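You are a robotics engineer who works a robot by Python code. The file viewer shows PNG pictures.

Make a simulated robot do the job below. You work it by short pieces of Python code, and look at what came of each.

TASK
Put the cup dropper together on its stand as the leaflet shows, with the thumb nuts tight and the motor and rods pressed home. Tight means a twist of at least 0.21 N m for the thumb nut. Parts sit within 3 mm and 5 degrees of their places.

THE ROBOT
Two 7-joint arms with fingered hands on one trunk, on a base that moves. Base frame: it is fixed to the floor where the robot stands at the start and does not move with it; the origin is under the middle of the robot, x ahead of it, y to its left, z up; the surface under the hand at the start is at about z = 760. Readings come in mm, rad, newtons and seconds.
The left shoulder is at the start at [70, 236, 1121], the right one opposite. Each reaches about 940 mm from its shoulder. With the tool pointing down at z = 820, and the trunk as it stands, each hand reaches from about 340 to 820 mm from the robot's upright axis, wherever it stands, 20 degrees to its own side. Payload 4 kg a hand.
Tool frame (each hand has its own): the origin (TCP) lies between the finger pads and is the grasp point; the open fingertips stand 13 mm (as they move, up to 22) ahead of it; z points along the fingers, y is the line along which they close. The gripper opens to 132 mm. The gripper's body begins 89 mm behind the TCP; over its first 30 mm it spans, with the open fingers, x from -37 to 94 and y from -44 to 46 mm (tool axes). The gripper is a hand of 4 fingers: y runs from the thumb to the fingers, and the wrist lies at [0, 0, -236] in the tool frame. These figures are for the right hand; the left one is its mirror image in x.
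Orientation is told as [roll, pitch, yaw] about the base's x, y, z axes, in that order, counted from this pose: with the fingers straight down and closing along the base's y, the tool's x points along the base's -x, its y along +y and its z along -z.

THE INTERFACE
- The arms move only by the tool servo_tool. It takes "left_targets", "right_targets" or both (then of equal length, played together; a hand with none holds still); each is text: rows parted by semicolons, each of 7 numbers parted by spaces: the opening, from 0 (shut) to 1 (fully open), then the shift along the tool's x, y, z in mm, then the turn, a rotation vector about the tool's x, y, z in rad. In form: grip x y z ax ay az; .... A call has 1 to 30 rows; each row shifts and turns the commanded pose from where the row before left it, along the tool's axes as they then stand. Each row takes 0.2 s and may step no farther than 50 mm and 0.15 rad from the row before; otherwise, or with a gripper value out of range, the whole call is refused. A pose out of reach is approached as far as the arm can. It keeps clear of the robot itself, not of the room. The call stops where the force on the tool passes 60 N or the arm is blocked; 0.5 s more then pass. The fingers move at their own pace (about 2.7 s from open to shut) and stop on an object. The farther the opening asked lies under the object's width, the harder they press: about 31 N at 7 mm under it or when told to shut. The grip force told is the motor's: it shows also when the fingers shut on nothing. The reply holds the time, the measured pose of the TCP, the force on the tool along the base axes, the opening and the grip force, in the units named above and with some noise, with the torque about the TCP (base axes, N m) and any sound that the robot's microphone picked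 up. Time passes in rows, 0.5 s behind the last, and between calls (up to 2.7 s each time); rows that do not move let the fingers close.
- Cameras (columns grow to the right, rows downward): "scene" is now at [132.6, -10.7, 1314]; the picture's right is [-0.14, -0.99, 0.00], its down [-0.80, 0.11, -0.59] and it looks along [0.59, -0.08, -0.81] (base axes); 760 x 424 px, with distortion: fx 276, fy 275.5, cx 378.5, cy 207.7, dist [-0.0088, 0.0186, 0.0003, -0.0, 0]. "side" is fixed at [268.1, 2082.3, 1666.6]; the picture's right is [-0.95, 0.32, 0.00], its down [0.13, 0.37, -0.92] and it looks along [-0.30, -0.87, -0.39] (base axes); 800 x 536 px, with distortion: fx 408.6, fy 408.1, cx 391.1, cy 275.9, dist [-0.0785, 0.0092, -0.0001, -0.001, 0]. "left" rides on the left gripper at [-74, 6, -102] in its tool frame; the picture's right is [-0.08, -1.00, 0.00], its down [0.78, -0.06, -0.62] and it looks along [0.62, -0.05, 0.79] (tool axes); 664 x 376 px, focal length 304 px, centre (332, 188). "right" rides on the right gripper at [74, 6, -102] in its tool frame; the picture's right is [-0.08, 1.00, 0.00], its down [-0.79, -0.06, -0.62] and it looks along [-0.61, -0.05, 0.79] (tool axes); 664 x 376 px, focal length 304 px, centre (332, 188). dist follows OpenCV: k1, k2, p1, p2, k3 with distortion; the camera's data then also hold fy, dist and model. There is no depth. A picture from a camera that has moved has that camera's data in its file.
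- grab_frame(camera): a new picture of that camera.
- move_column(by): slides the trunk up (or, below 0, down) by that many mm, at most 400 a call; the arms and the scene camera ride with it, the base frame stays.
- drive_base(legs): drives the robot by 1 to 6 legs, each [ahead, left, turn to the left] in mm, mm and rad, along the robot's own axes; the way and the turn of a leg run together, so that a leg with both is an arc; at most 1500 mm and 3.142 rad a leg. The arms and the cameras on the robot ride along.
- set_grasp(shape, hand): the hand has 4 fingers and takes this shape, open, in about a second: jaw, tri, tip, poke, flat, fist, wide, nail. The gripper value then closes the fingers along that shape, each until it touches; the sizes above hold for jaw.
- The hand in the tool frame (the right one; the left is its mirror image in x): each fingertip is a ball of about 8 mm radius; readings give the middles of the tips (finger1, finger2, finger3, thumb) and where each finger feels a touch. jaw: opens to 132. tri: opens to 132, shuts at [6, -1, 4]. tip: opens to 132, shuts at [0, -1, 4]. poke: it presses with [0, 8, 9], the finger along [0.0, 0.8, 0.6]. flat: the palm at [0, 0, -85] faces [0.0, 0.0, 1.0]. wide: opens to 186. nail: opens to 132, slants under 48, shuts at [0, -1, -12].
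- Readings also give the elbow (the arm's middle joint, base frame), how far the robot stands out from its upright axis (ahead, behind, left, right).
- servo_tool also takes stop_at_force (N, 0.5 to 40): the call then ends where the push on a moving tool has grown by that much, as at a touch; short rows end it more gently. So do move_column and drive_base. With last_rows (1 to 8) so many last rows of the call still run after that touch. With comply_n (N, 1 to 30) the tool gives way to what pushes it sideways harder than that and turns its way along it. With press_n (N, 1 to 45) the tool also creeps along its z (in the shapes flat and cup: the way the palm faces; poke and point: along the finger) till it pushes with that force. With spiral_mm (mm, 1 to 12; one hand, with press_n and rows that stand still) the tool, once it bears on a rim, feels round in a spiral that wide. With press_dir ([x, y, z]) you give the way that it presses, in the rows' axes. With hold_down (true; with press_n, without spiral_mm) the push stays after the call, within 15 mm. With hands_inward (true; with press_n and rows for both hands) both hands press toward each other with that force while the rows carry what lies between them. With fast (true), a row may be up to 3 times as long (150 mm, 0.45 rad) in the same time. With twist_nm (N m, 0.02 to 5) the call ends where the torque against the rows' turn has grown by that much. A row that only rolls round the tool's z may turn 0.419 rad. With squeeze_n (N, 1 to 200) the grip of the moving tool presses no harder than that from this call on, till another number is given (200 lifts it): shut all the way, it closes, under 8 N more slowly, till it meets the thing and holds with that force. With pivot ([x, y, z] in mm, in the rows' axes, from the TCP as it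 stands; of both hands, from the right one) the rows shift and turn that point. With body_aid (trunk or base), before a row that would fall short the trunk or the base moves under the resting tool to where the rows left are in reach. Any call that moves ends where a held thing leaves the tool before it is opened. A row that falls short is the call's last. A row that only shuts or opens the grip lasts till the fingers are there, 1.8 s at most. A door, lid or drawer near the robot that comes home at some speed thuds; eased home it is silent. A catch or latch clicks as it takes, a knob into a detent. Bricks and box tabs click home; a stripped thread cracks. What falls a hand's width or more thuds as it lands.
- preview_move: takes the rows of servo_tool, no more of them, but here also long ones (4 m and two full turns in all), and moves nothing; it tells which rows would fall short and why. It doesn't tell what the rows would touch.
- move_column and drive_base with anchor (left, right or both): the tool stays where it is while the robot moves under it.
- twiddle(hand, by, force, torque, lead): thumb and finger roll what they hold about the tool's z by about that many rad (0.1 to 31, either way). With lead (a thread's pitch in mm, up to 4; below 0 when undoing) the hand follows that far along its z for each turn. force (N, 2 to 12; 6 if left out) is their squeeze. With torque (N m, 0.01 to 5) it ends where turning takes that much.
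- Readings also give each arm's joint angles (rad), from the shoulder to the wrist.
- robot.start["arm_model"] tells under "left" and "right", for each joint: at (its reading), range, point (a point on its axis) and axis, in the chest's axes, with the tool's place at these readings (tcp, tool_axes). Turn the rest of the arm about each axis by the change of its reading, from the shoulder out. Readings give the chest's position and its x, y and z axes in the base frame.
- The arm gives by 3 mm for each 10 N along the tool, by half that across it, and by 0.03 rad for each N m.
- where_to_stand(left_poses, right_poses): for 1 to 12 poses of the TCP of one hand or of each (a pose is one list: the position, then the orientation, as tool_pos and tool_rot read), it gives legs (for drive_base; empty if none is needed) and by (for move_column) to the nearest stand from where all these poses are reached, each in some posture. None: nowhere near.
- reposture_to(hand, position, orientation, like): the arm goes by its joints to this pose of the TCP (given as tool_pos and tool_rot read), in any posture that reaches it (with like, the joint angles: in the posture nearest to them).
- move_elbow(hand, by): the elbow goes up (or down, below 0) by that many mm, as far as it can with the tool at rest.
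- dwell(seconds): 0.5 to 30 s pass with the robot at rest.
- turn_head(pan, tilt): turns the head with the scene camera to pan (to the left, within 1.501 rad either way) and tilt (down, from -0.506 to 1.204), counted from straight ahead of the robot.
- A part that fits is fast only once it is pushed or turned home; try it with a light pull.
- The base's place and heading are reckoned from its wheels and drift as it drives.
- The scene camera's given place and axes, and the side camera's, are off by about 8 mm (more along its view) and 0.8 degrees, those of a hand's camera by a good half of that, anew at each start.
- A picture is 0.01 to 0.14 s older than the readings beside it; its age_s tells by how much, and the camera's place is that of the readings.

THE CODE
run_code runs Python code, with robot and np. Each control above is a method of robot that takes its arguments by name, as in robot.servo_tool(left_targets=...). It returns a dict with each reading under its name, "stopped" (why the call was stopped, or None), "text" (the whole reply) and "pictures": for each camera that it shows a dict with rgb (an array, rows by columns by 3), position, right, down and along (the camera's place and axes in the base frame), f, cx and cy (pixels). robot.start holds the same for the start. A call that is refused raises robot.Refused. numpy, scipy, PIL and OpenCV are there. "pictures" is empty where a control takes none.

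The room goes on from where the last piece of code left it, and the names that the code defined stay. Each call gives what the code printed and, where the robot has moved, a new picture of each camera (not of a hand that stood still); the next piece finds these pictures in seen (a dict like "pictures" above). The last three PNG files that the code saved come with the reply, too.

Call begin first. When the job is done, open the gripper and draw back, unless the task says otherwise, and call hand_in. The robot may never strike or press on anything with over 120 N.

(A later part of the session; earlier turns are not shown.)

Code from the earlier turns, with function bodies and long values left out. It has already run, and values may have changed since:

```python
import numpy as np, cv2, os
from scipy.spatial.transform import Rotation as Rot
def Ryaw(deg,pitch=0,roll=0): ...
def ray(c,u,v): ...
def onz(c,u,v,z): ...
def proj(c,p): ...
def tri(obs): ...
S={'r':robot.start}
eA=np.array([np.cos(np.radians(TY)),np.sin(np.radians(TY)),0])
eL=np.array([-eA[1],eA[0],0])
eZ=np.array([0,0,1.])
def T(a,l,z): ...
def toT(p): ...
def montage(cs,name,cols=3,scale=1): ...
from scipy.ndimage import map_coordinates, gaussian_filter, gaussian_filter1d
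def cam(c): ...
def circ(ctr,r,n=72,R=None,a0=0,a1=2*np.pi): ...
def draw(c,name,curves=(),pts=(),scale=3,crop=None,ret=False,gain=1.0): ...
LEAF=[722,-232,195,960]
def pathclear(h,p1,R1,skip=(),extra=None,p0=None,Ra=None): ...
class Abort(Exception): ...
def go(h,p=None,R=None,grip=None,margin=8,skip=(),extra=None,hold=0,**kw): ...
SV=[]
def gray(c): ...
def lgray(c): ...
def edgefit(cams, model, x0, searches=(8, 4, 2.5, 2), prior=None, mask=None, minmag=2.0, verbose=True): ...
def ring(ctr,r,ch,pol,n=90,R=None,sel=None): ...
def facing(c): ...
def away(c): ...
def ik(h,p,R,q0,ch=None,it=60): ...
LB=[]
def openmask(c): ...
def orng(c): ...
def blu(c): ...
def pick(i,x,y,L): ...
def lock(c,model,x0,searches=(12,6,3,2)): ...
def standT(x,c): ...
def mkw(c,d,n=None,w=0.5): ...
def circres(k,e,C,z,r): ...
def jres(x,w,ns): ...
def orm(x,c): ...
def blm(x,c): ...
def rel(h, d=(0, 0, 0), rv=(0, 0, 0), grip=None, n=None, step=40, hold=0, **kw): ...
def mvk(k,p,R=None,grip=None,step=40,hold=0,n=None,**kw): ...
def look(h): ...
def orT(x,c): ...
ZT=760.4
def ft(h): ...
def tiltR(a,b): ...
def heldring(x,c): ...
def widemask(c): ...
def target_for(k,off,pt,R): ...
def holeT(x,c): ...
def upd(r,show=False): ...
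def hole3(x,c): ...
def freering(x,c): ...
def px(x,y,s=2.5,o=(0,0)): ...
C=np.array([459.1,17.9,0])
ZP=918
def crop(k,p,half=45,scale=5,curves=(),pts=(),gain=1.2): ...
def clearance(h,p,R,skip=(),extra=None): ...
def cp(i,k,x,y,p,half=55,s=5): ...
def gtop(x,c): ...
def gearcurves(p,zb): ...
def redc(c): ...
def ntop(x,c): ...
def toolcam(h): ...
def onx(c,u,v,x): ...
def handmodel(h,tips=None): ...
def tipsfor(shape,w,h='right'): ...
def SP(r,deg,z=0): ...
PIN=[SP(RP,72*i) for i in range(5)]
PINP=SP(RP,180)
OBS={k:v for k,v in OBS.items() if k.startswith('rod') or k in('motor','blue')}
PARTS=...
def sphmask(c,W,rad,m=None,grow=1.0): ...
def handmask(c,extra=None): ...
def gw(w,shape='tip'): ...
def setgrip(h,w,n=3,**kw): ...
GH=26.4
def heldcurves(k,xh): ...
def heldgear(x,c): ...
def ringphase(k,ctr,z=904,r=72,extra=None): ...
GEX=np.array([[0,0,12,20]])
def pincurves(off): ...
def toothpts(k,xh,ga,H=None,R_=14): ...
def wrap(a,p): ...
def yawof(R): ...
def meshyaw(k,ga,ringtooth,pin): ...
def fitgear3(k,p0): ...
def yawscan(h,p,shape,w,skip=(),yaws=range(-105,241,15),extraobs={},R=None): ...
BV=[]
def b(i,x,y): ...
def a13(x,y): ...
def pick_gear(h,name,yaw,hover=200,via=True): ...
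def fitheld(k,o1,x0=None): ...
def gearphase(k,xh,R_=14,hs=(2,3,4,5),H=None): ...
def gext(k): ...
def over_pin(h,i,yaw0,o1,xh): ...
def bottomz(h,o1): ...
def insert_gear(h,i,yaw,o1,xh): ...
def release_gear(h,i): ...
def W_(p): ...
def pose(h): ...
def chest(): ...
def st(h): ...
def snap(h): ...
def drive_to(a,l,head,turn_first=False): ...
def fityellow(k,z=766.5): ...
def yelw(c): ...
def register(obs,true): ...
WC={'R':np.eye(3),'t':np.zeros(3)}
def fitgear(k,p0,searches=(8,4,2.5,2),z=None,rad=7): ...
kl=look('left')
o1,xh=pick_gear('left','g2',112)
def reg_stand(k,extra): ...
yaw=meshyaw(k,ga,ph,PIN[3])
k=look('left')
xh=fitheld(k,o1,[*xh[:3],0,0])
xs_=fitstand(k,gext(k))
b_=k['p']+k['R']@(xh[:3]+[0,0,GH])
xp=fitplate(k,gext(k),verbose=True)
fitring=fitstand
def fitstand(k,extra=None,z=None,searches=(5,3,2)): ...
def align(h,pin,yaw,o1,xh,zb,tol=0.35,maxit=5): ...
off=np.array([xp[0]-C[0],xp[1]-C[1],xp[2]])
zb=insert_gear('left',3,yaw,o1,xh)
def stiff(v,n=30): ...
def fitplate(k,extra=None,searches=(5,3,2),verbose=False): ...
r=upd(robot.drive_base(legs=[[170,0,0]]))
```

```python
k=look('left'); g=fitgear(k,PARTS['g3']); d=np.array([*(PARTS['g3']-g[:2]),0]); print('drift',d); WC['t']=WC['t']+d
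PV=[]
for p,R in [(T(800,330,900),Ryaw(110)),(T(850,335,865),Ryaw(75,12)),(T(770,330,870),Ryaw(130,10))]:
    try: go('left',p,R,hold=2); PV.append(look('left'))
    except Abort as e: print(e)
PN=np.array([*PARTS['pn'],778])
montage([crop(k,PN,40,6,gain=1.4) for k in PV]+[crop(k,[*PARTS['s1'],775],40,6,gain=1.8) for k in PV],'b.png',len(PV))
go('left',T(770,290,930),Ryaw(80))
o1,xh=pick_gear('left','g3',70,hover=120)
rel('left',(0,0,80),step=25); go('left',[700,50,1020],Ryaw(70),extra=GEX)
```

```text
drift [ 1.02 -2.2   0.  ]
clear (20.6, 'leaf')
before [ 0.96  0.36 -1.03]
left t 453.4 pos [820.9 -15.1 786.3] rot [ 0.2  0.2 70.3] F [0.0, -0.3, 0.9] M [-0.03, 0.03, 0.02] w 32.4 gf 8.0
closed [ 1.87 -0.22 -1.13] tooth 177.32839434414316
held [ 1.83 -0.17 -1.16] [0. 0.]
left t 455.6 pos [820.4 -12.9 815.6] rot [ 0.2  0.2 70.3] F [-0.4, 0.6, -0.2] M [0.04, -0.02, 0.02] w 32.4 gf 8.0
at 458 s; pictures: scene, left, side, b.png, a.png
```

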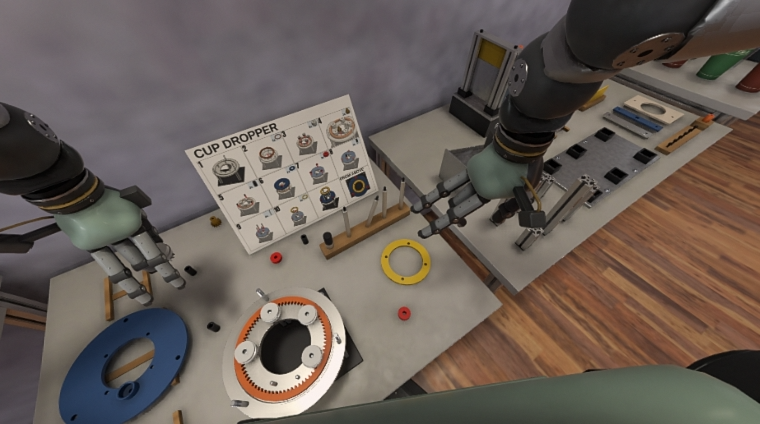

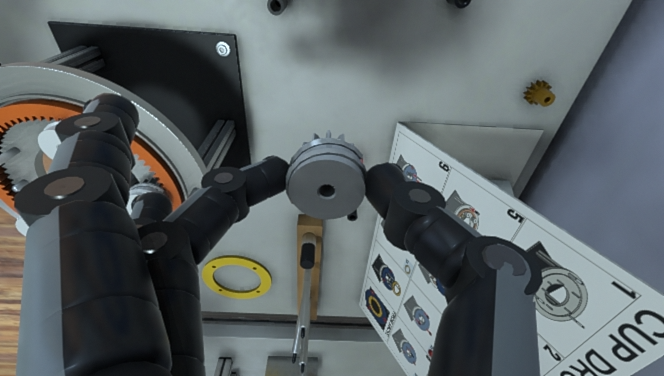

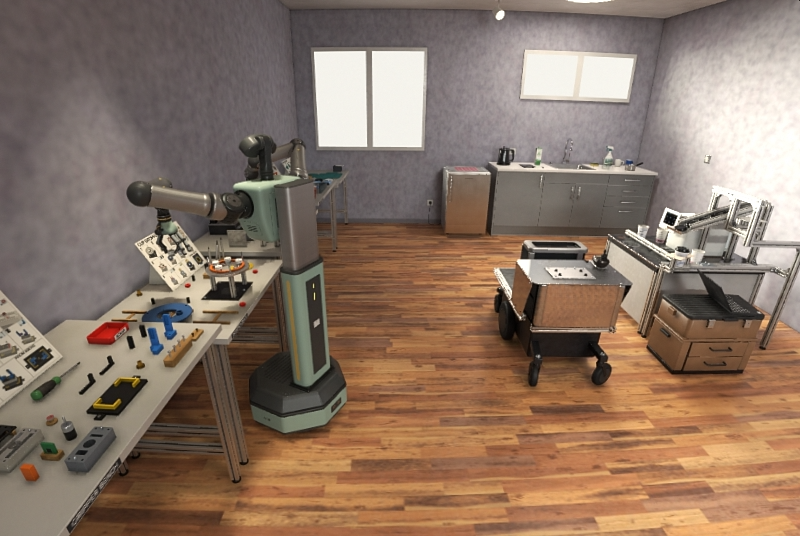

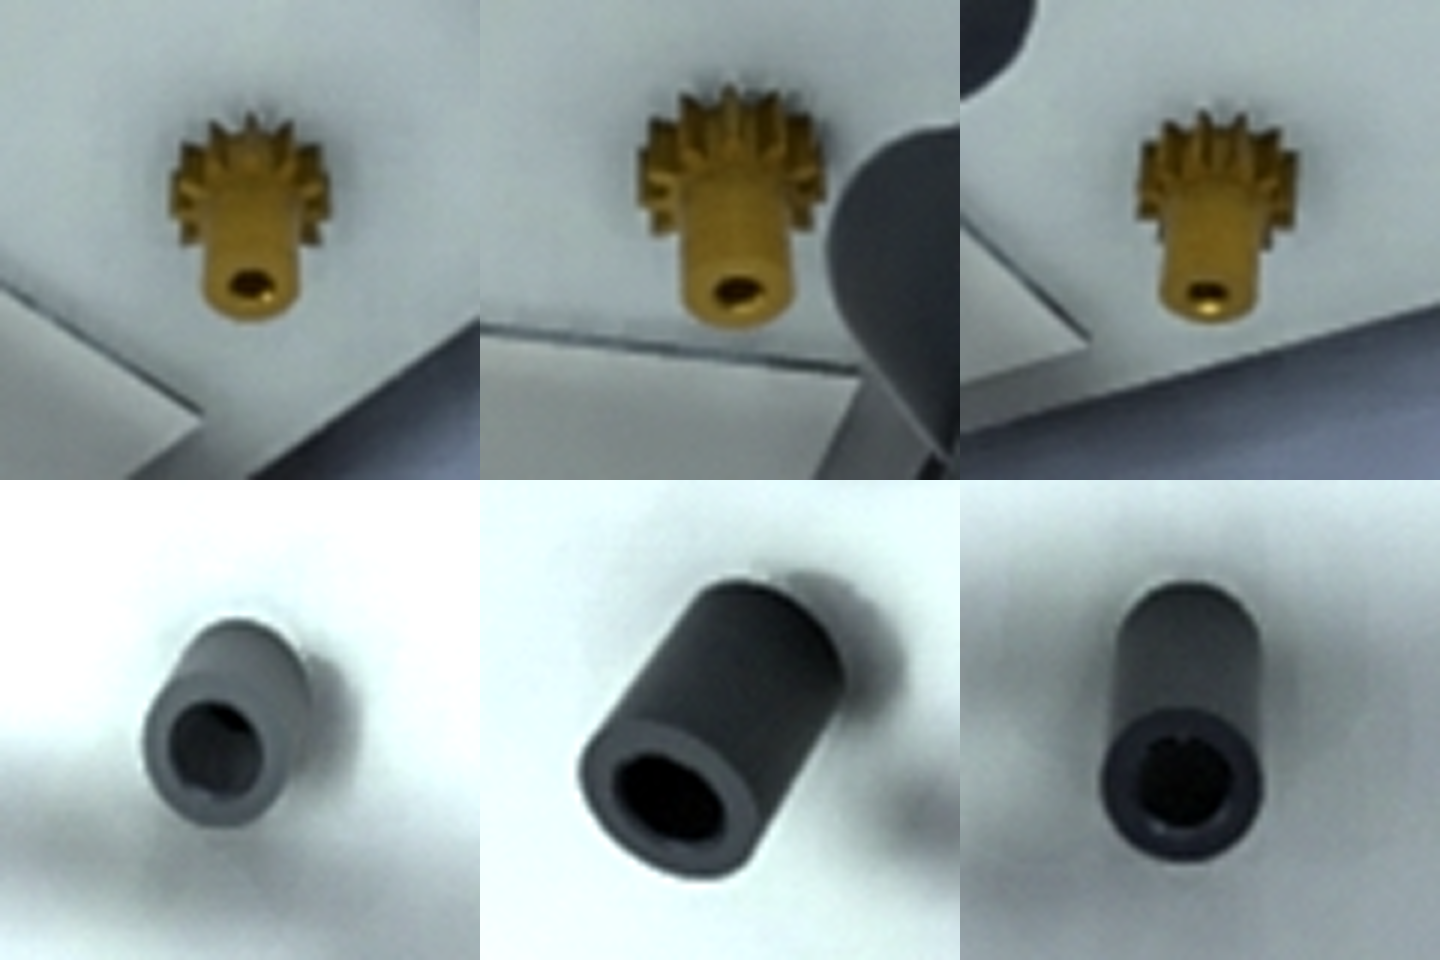

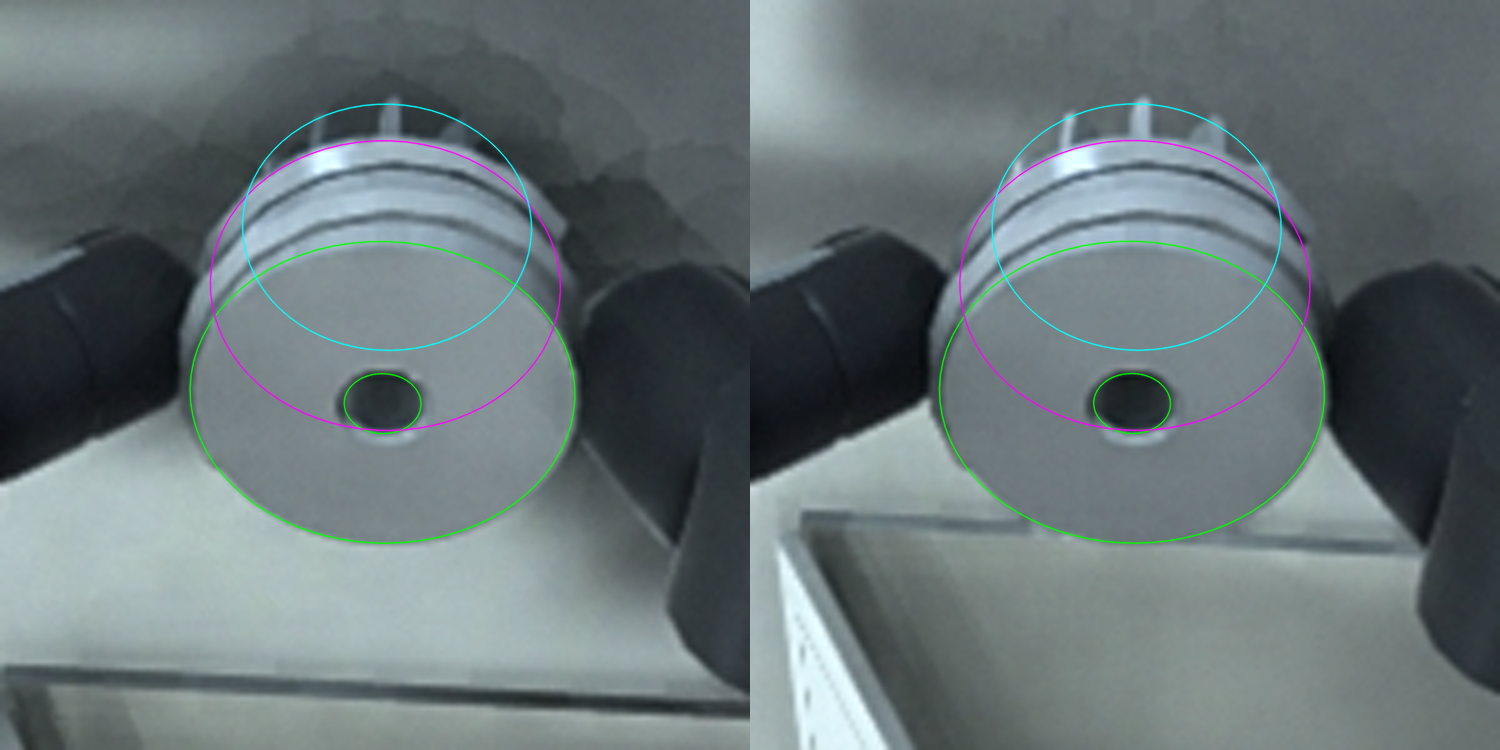

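```python
r=upd(robot.drive_base(legs=[[-170,0,0]])); 
go('left',PIN[2]+1000*eZ,Ryaw(40),extra=GEX,hold=1); k=look('left'); reg_stand(k,gext(k))
def over_pin(h,i,yaw0,o1,xh):
    go(h,PIN[i]+1000*eZ,Ryaw(yaw0),extra=GEX); go(h,PIN[i]+968*eZ,Ryaw(yaw0),extra=GEX,hold=1,margin=3)
    k=look(h); xh=fitheld(k,o1,[*xh[:3],0,0]); ga,q_=gearphase(k,xh); xs_=fitstand(k,gext(k)); xr=fitring(k,gext(k)); ph=ringphase(k,xr,904+xr[2],extra=gext(k))
    print('held',xh[:3],'tooth',np.degrees(ga),q_,'stand',xs_,'ring',xr,'ring phase',np.degrees(ph[0]),ph[1])
    off=np.array([xs_[0]-C[0],xs_[1]-C[1],xs_[2]]); offr=np.array([xr[0]-C[0],xr[1]-C[1],xr[2]])
    tp_=[C+offr+904*eZ+71*np.array([np.cos(ph[0]+j*np.pi/36),np.sin(ph[0]+j*np.pi/36),0]) for j in range(0,72,3)]
    draw(k,'b.png',heldcurves(k,xh)+pincurves(off)[:-1]+[(circ(PINP+off+905*eZ,2),3),(circ(PINP+off+894*eZ,3),4)],tp_+toothpts(k,xh,ga),scale=3,gain=1.3,crop=(40,0,620,280))
    return k,xh,ga,ph[0]
k,xh,ga,ph=over_pin('left',2,40,o1,xh); yaw=meshyaw(k,ga,ph,PIN[2]); print(yaw)
zb=insert_gear('left',2,yaw,o1,xh)
if zb<897.5: release_gear('left',2)
```

```text
drift [0.9  2.89 0.  ] dz -0.5645746602689362
  n/med [(31, 0.07)]
held [ 2.23 -0.5  -1.15] tooth 175.63790136968902 45.7586359319379 stand [459.19  17.84  -0.13] ring [459.6   17.28   0.48] ring phase -0.7753768749150831 0.20812283689549768
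43.98563548566029
 err [  0.69   2.12 -21.46] rot [ 0.04 -0.08  3.85] held [ 2.25 -0.48 -1.15] off [-0.58  0.42  0.12]
 err [-0.09 -0.33 -0.6 ] rot [-0.05 -0.27  0.21] held [ 2.25 -0.41 -1.15] off [-0.35  0.87  0.17]
STOPPED: stopped in row 15 (left hand): the force on the tool changed by as much as was asked; the commanded pose now l
left t 470.9 pos [425.8  69.2 918.8] rot [ 0.3  0.1 43.9] F [-0.2, 0.4, 0.2] M [-0.03, 0.02, -0.01] w 31.7 gf 8.7
bottom 893.531540147199
left t 472.1 pos [426.   69.3 918.4] rot [ 0.2  0.1 43.9] F [-2.6, 0.1, 1.8] M [-0.01, 0.01, 0.0] w 31.7 gf 8.5
pressed 893.1316448164473
ring phase -1.0760611726994092
at 476 s; pictures: scene, right, left, side, b.png, a.png
```

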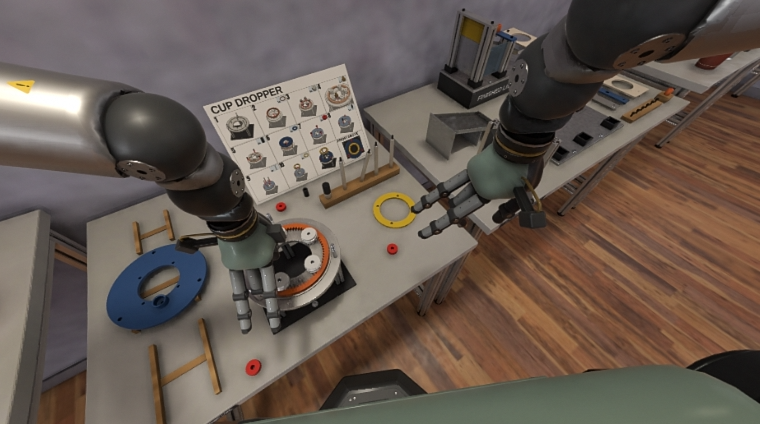

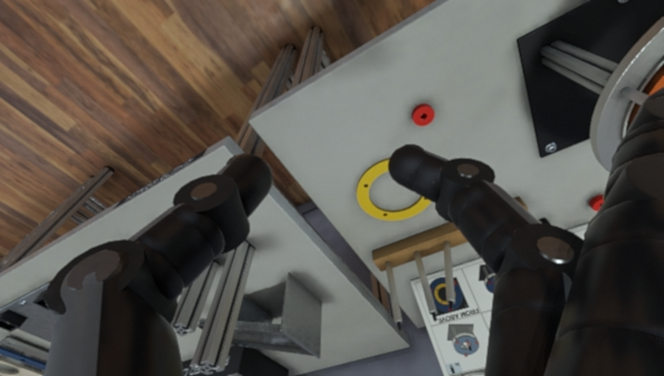

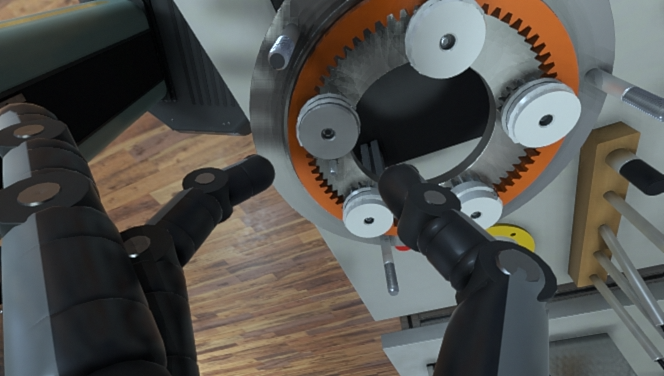

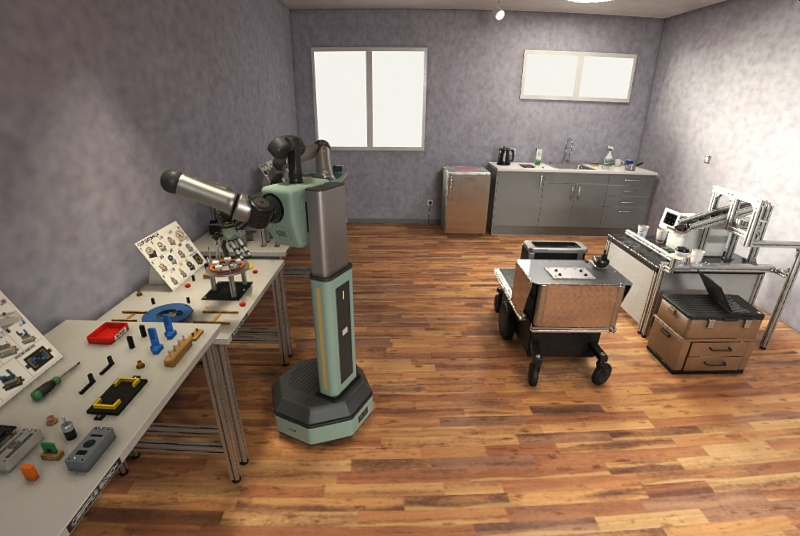

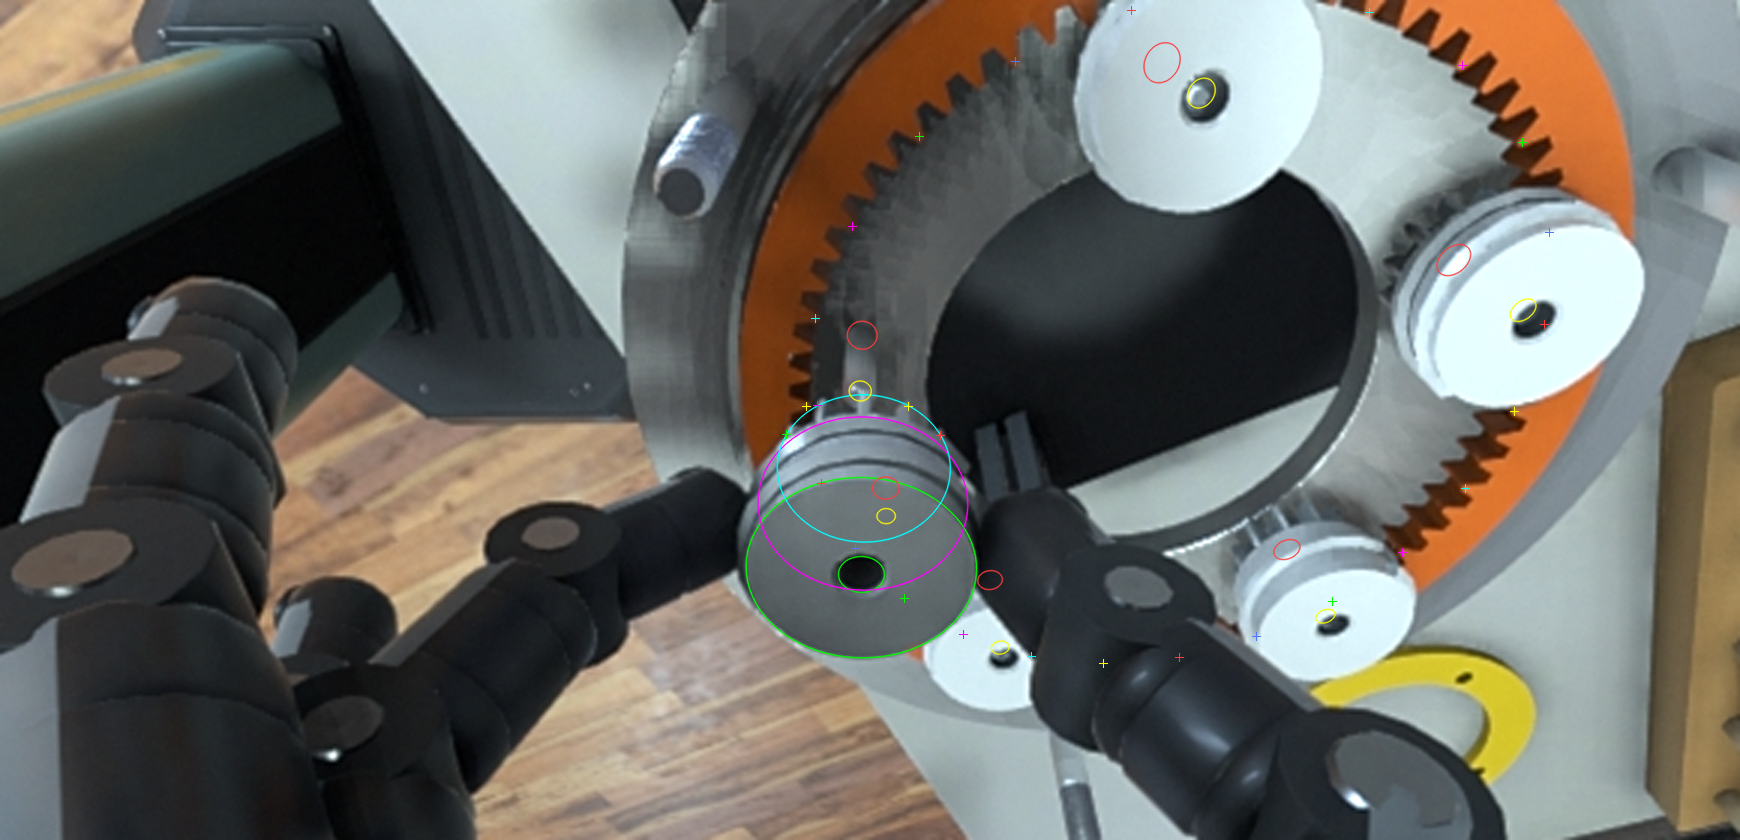

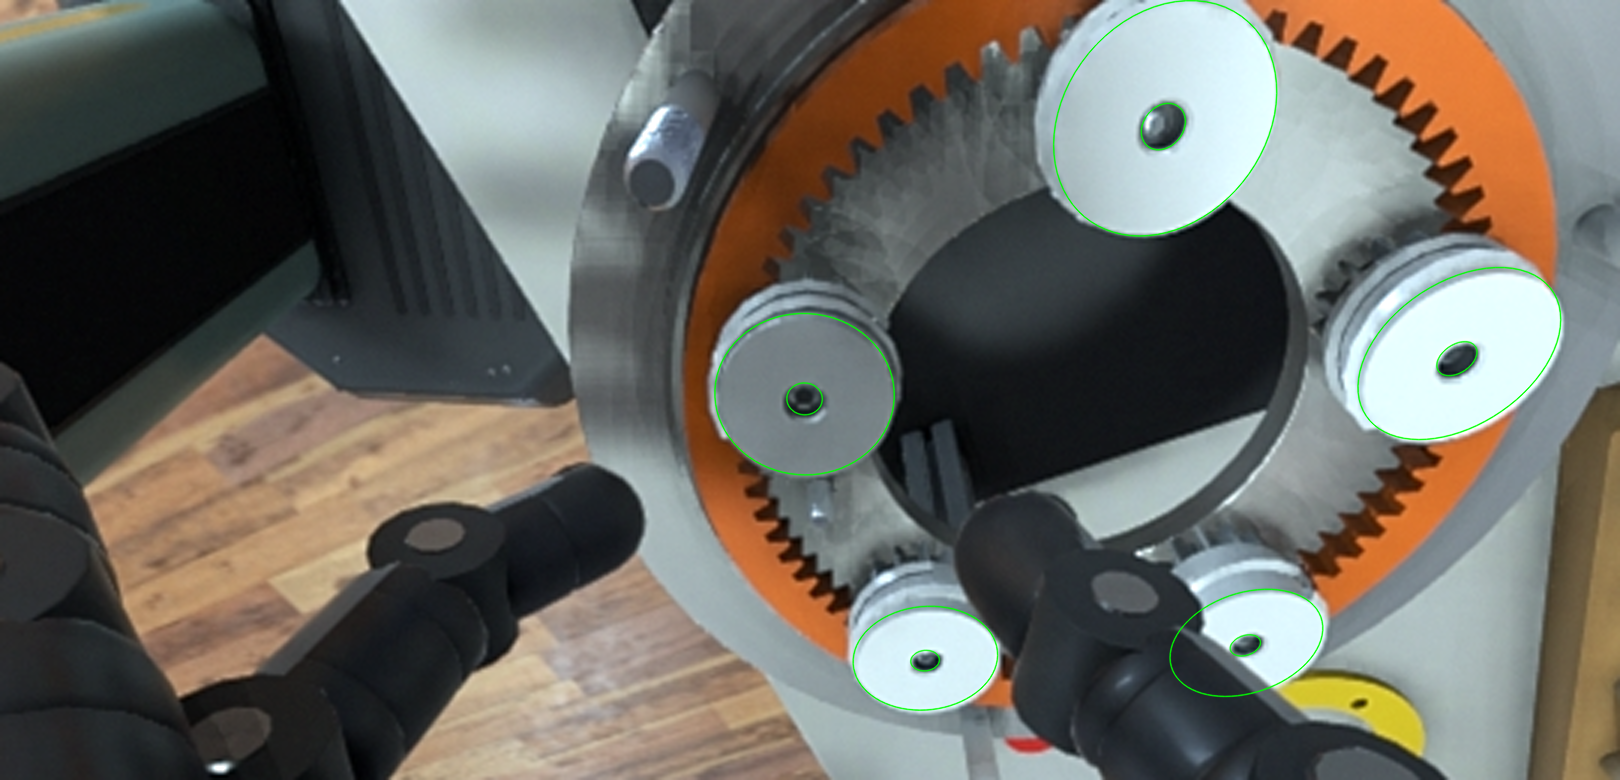

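```python
def cp2(k,x,y,p,half=40,s=6):
    u,v=proj(k,p); u=int(np.clip(u,half,664-half)); v=int(np.clip(v,half,376-half)); return (k,*px(x,y,s,(u-half,v-half)))
pp,e=tri([cp2(PV[0],252,285,PN),cp2(PV[1],258,293,PN),cp2(PV[2],248,294,PN)]); print(pp,e)
S1=np.array([*PARTS['s1'],775])
ps,e=tri([cp2(PV[0],215,268,S1),cp2(PV[1],188,318,S1),cp2(PV[2],224,302,S1)]); print(ps,e)
def brass(c):
    a=c['rgb'].astype(float); return 60*((a[...,0]+a[...,1])/2-a[...,2])/(a.mean(2)+10)
def cylsides(c,top,ax,r,L,ch,pol,n=10,t0=0.1,t1=0.9):
    # silhouette lines of a cylinder that runs from top along ax
    d=c['position']-top; d-=ax*(d@ax); D=np.linalg.norm(d); d/=D; s=np.cross(ax,d); out=[]
    ca=r/D; sa=np.sqrt(1-ca*ca)
    for sg in (1,-1):
        o=d*ca+sg*s*sa; out.append((top+o*r+np.outer(np.linspace(t0,t1,n)*L,ax),np.tile(o,(n,1)),ch,pol))
    return out
def spm(x,c):
    top=x[:3]; return [ring(top,x[3],lgray,1,n=36,sel=away(c)),ring(top-x[4]*eZ,x[3],lgray,1,n=36,sel=facing(c)),ring(top,x[5],lgray,1,n=24)]+cylsides(c,top,-eZ,x[3],x[4],lgray,1)
xsp=edgefit(PV,spm,[*ps,7,28,4.3],(3,2)); print(xsp,'bottom',xsp[2]-xsp[4])
def pnm(x,c):
    top=x[:3]; return [ring(top,x[3],brass,-1,n=36,sel=away(c)),ring(top,x[4],lgray,1,n=24)]+cylsides(c,top,-eZ,x[3],10,brass,-1)
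xpn=edgefit(PV,pnm,[*pp,7.5,3.3],(3,2)); print(xpn)
def pncur(top): return [(circ(top,xpn[3]),0),(circ(top,3.3),0),(circ([top[0],top[1],ZT+10],14),1),(circ([top[0],top[1],ZT],14),2)]
montage([crop(k,PN,40,6,pncur(xpn[:3]),gain=1.4) for k in PV]+[crop(k,S1,40,6,[it[0] for it in spm(xsp,k)],gain=1.8) for k in PV],'b.png',3)
```

```text
[920.54 -69.7  786.14] [0.2652998259658845, 0.1119014339099426, 0.18855098349292354]
[829.55  57.66 787.12] [0.31160120696878163, 0.26153944514773353, 0.47420101072391957]
  n/med [(71, 0.34), (80, 0.09), (80, 0.52)]
[829.58  57.37 787.04   7.76  28.61   4.56] bottom 758.4291355803758
  n/med [(62, 0.12), (62, 0.12), (62, 0.16)]
[920.47 -69.88 785.79   7.21   2.75]
at 476 s; pictures: b.png
```

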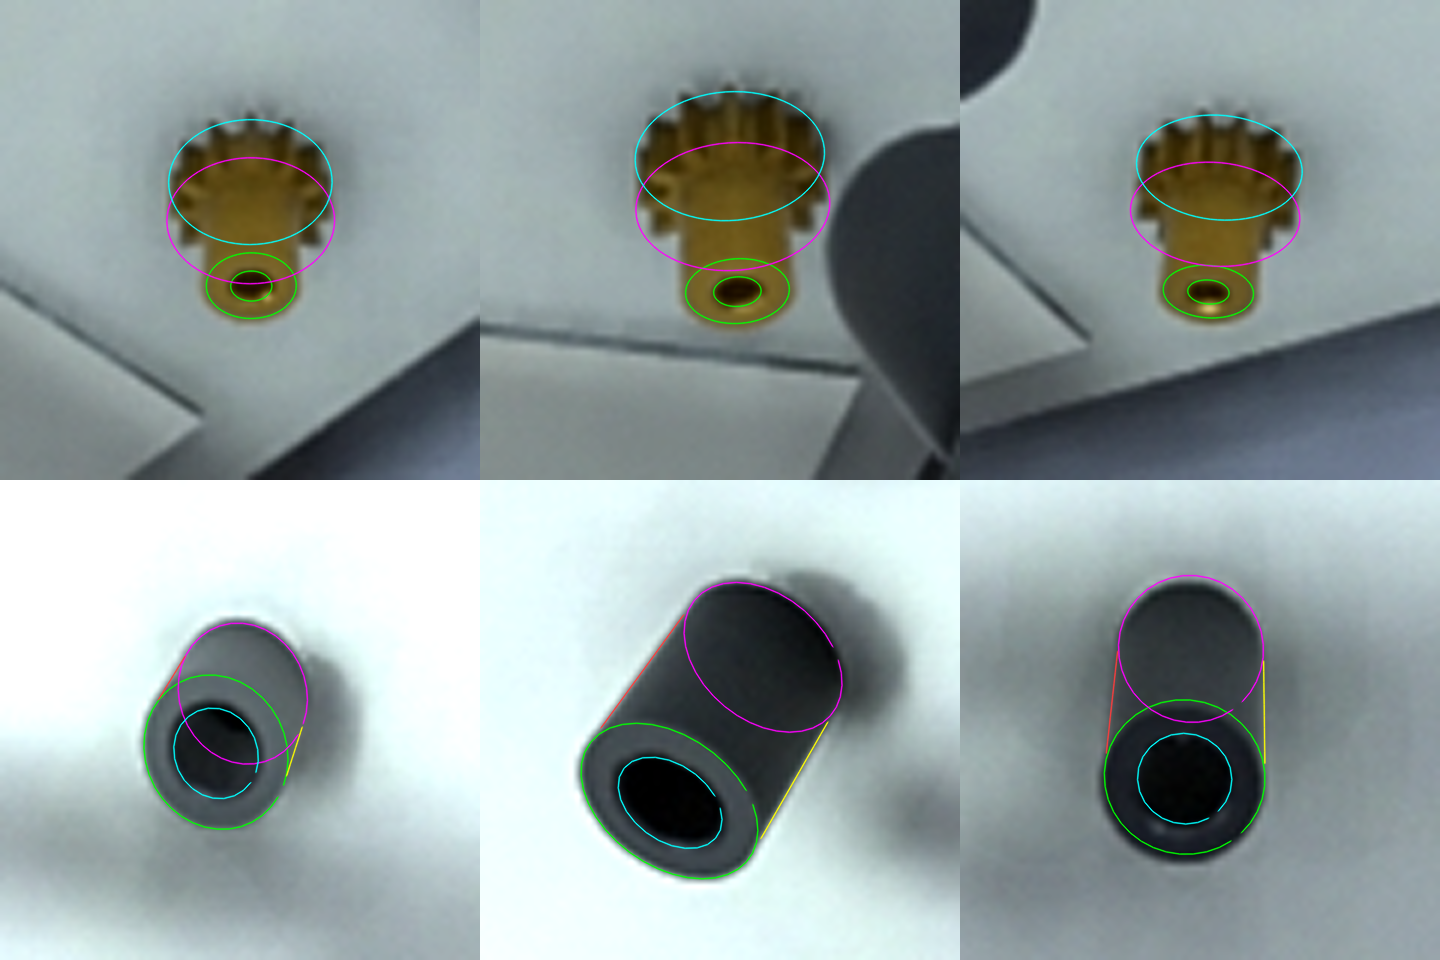

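```python
PARTS['pn']=xpn[:2].copy(); OBS['pn']=(PARTS['pn'],14,787); PARTS['s1']=xsp[:2].copy(); OBS['s1']=(PARTS['s1'],8,789)
print(toT(xpn[:3]))
def sweep(k1,k2,lr,zr):
    out=[]
    ll,zz=np.meshgrid(np.arange(*lr,1.5),np.arange(*zr,1.5))
    for a in range(940,1030,5):
        Pp=a*eA+ll[...,None]*eL+zz[...,None]*eZ; ims=[]; ok=np.ones(ll.shape,bool)
        for k in (k1,k2):
            uv=proj(k,Pp.reshape(-1,3)).reshape(*ll.shape,2); ims.append(map_coordinates(gaussian_filter(gray(k),1),[uv[...,1],uv[...,0]],order=1))
            m=openmask(k) if 'tips' not in k else handmask(k); ok&=(uv[...,0]>2)&(uv[...,0]<661)&(uv[...,1]>2)&(uv[...,1]<373)&cv2.erode(m.astype(np.uint8),np.ones((25,25)))[np.clip(uv[...,1].astype(int),0,375),np.clip(uv[...,0].astype(int),0,663)].astype(bool)
        w=ok.astype(float); hp=[(i-gaussian_filter(i*w,10)/(gaussian_filter(w,10)+1e-6))[ok] for i in ims]
        out.append((a,round(float(np.corrcoef(*hp)[0,1]),2),int(ok.sum())) if ok.sum()>200 else (a,None))
    return out
print(sweep(cam(LB[0]),cam(LB[3]),(300,600),(790,900)))
print(sweep(BV[0],cam(LB[0]),(250,400),(775,860)))
# leaflet's top left corner
print('leaf corner',toT(tri([(kl,339,344),(cam(SV[0]),0,0)])[0]) if False else '')
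o_,d_=ray(kl,339,344); nrm_=-0.873*eA+0.487*eZ; t_=((T(732,0,762)-o_)@nrm_)/(d_@nrm_); print('top left',toT(o_+t_*d_))
for pit in (8,12,16,20):
    print(pit,yawscan('left',[*PARTS['pn'],783],'tip',36,('pn','table'),yaws=range(50,125,10),R=lambda y:Ryaw(y,pit)))
```

```text
[891.   241.39 785.79]
[(940, 0.98, 3878), (945, 0.99, 3584), (950, 0.99, 3290), (955, 0.98, 2996), (960, 0.98, 2696), (965, 0.97, 2399), (970, 0.94, 2096), (975, 0.9, 1795), (980, 0.81, 1488), (985, 0.76, 1179), (990, 0.77, 871), (995, 0.81, 553), (1000, 0.78, 280), (1005, None), (1010, None), (1015, None), (1020, None), (1025, None)]
[(940, 0.99, 1495), (945, 0.99, 1379), (950, 0.99, 1261), (955, 0.99, 1140), (960, 0.99, 1015), (965, 0.99, 890), (970, 0.99, 759), (975, 0.97, 626), (980, 0.95, 490), (985, 0.91, 351), (990, 0.77, 208), (995, None), (1000, None), (1005, None), (1010, None), (1015, None), (1020, None), (1025, None)]
leaf corner 
top left [ 879.6   195.11 1026.58]
8 50:1(wall) 60:6 70:6 80:8 90:11 100:16 110:12 120:8
12 50:-4(wall) 60:4(wall) 70:6 80:8 90:12 100:17 110:24 120:20
16 50:-9(wall) 60:1(wall) 70:6 80:9 90:13 100:19 110:25 120:28
20 50:-15(wall) 60:-1(wall) 70:6 80:9 90:14 100:20 110:27 120:32
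at 476 s; pictures: none, as the robot has not moved
```

```python
LEAF[3]=947
def brass(c):
    a=c['rgb'].astype(float); return (a[...,0]+a[...,1])/2-a[...,2]
def axR(ax):
    ax=np.array(ax,float); a=np.cross([0.,1,0],ax); a/=np.linalg.norm(a); return np.stack([a,np.cross(ax,a),ax],1)
def pin_model(c,top,ax,r):
    R=axR(ax); return [ring(top,r,brass,-1,n=36,R=R,sel=away(c)),ring(top,3.0,lgray,1,n=24,R=R)]+cylsides(c,top,ax,r,13,brass,-1,n=12)
def pin_curves(top,ax):
    R=axR(ax); return [(circ(top,7.9,R=R),0),(circ(top,3.2,R=R),0),(circ(top+17*ax,14,R=R),1),(circ(top+27*ax,14,R=R),2)]
xpn=edgefit(PV,lambda x,c:pin_model(c,x[:3],-eZ,x[3]),[*xpn[:3],7.8],(3,2)); print(xpn)
PNR=xpn[3]; PNZ=xpn[2]
def darkstart(k,P0,r,rad=6):
    P0=np.array(P0,float); s=304.3/((P0-k['position'])@k['along'])
    u,v=proj(k,P0); g=np.log(gray(k)+8); d=gaussian_filter(g,1.4*r*s)-gaussian_filter(g,0.45*r*s)
    yy,xx=np.mgrid[:376,:664]; d[(xx-u)**2+(yy-v)**2>(rad*s)**2]=-9; v,u=np.unravel_index(d.argmax(),d.shape)
    return onz(k,u,v,P0[2])
def fitpinion(k,p0,z):
    p=darkstart(k,[p0[0],p0[1],z],3.2)
    x=edgefit([k],lambda x,c:pin_model(c,np.array([x[0],x[1],z]),-eZ,PNR),p[:2],(4,2.5,2),mask=handmask,verbose=False); return np.array([x[0],x[1],z])
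go('left',PIN[2]+1010*eZ,Ryaw(50)); go('left',[600,170,1000],Ryaw(118))
r=upd(robot.drive_base(legs=[[170,0,0]]))
setgrip('left',36)
Rp=Ryaw(118,15); PT=np.array([*PARTS['pn'],PNZ]); back=-Rp[:,2]
go('left',T(780,340,930),Rp,hold=1); k=look('left'); p=fitpinion(k,PT,PNZ); d=PT-p; print('drift',d); WC['t']=WC['t']+d
go('left',PT+60*back,Rp,hold=1); k=look('left'); p=fitpinion(k,PT,PNZ); print(p)
print(pathclear('left',PT-1.5*eZ,Rp,skip=('pn','table')))
draw(k,'a.png',pin_curves(p,-eZ),scale=3,crop=(130,20,530,300),gain=1.3)
```

```text
n/med [(66, 0.14), (66, 0.17), (66, 0.15)]
[920.47 -69.85 785.85   7.4 ]
drift [ 0.03 -3.77  0.  ]
Traceback (most recent call last):
  File "code78", line 26, in <module>
    go('left',PT+60*back,Rp,hold=1); k=look('left'); p=fitpinion(k,PT,PNZ); print(p)
    ~~^^^^^^^^^^^^^^^^^^^^^^^^^^^^^
  File "code20", line 39, in go
    if cl[0]<margin: raise Abort('clearance %s'%(cl,))
                     ^^^^^^^^^^^^^^^^^^^^^^^^^^^^^^^^^
Abort: clearance (-8.1, 'leaf')
at 485 s; pictures: scene, right, left, side
```

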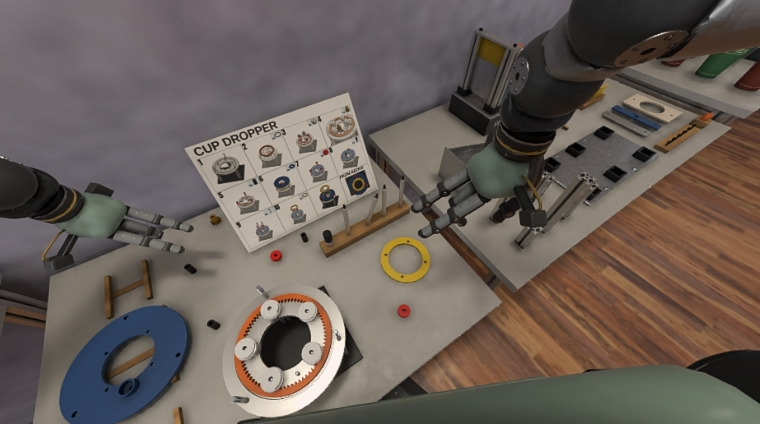

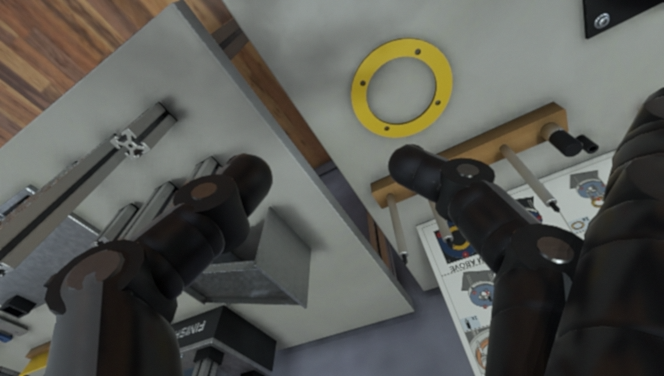

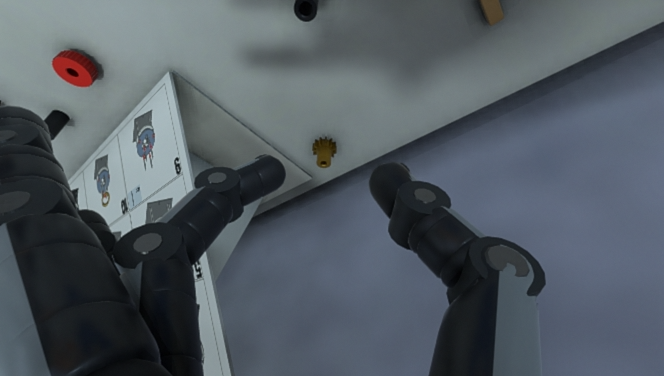

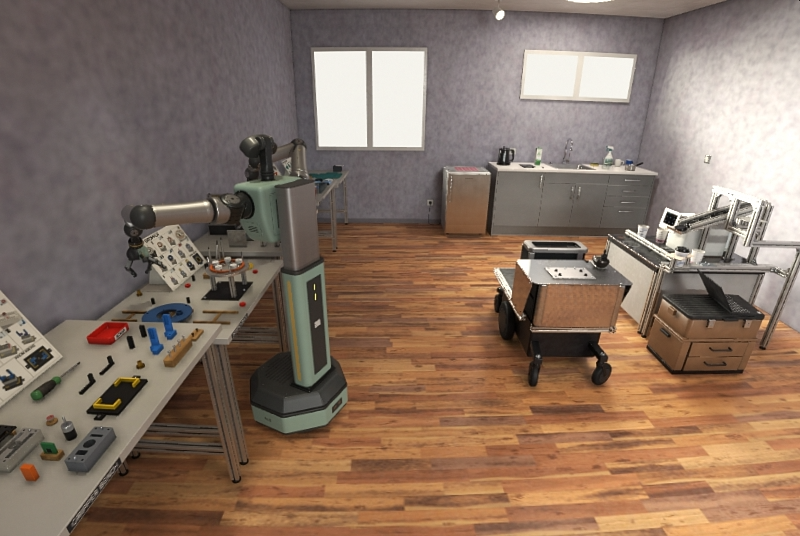

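```python
ka=look('left')
go('left',T(790,440,900),Ryaw(150,25),hold=2); kb=look('left')
go('left',T(790,330,900),Ryaw(150,25),hold=2); kc=look('left')
def sweep(k1,k2,roi):
    out=[]; g1=gaussian_filter(np.log(gray(k1)),1.2); g2=gaussian_filter(np.log(gray(k2)),1.2)
    def wm(k):
        a=gaussian_filter(k['rgb'].astype(float),(2,2,0)); m=handmask(k)&(a[...,2]>a[...,1]*1.1)&(a.mean(2)>55); return cv2.erode(m.astype(np.uint8),np.ones((15,15)))>0
    m1,m2=wm(k1),wm(k2); vv,uu=np.mgrid[:376,:664]
    d=((uu-332)/304.3)[...,None]*k1['right']+((vv-188)/304.3)[...,None]*k1['down']+k1['along']
    for a in range(935,1030,5):
        t=(a-k1['position']@eA)/np.maximum(d@eA,1e-3); Pp=k1['position']+d*t[...,None]; uv=proj(k2,Pp.reshape(-1,3)).reshape(376,664,2)
        i2=map_coordinates(g2,[uv[...,1],uv[...,0]],order=1); ok=m1&(map_coordinates(m2.astype(float),[uv[...,1],uv[...,0]],order=0)>0)&(Pp[...,2]>790)
        w=ok.astype(float); hp=[(i-gaussian_filter(i*w,8)/(gaussian_filter(w,8)+1e-6))[ok] for i in (g1,i2)]
        out.append((a,round(float(np.corrcoef(*hp)[0,1]),2),int(ok.sum())))
    return out
print(sweep(kb,kc,None))
montage([draw(k,None,[],scale=1.4,ret=True,gain=1.3) for k in (ka,kb,kc,PV[0])],'a.png',2)
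```

```text
[(935, 0.9, 15957), (940, 0.91, 15516), (945, 0.92, 15142), (950, 0.92, 14827), (955, 0.92, 14591), (960, 0.92, 14369), (965, 0.92, 14203), (970, 0.91, 14068), (975, 0.9, 13975), (980, 0.88, 13935), (985, 0.85, 13955), (990, 0.83, 14011), (995, 0.8, 14102), (1000, 0.77, 14216), (1005, 0.74, 14347), (1010, 0.71, 14483), (1015, 0.68, 14631), (1020, 0.66, 14800), (1025, 0.63, 14987)]
at 489 s; pictures: scene, left, side, a.png
```

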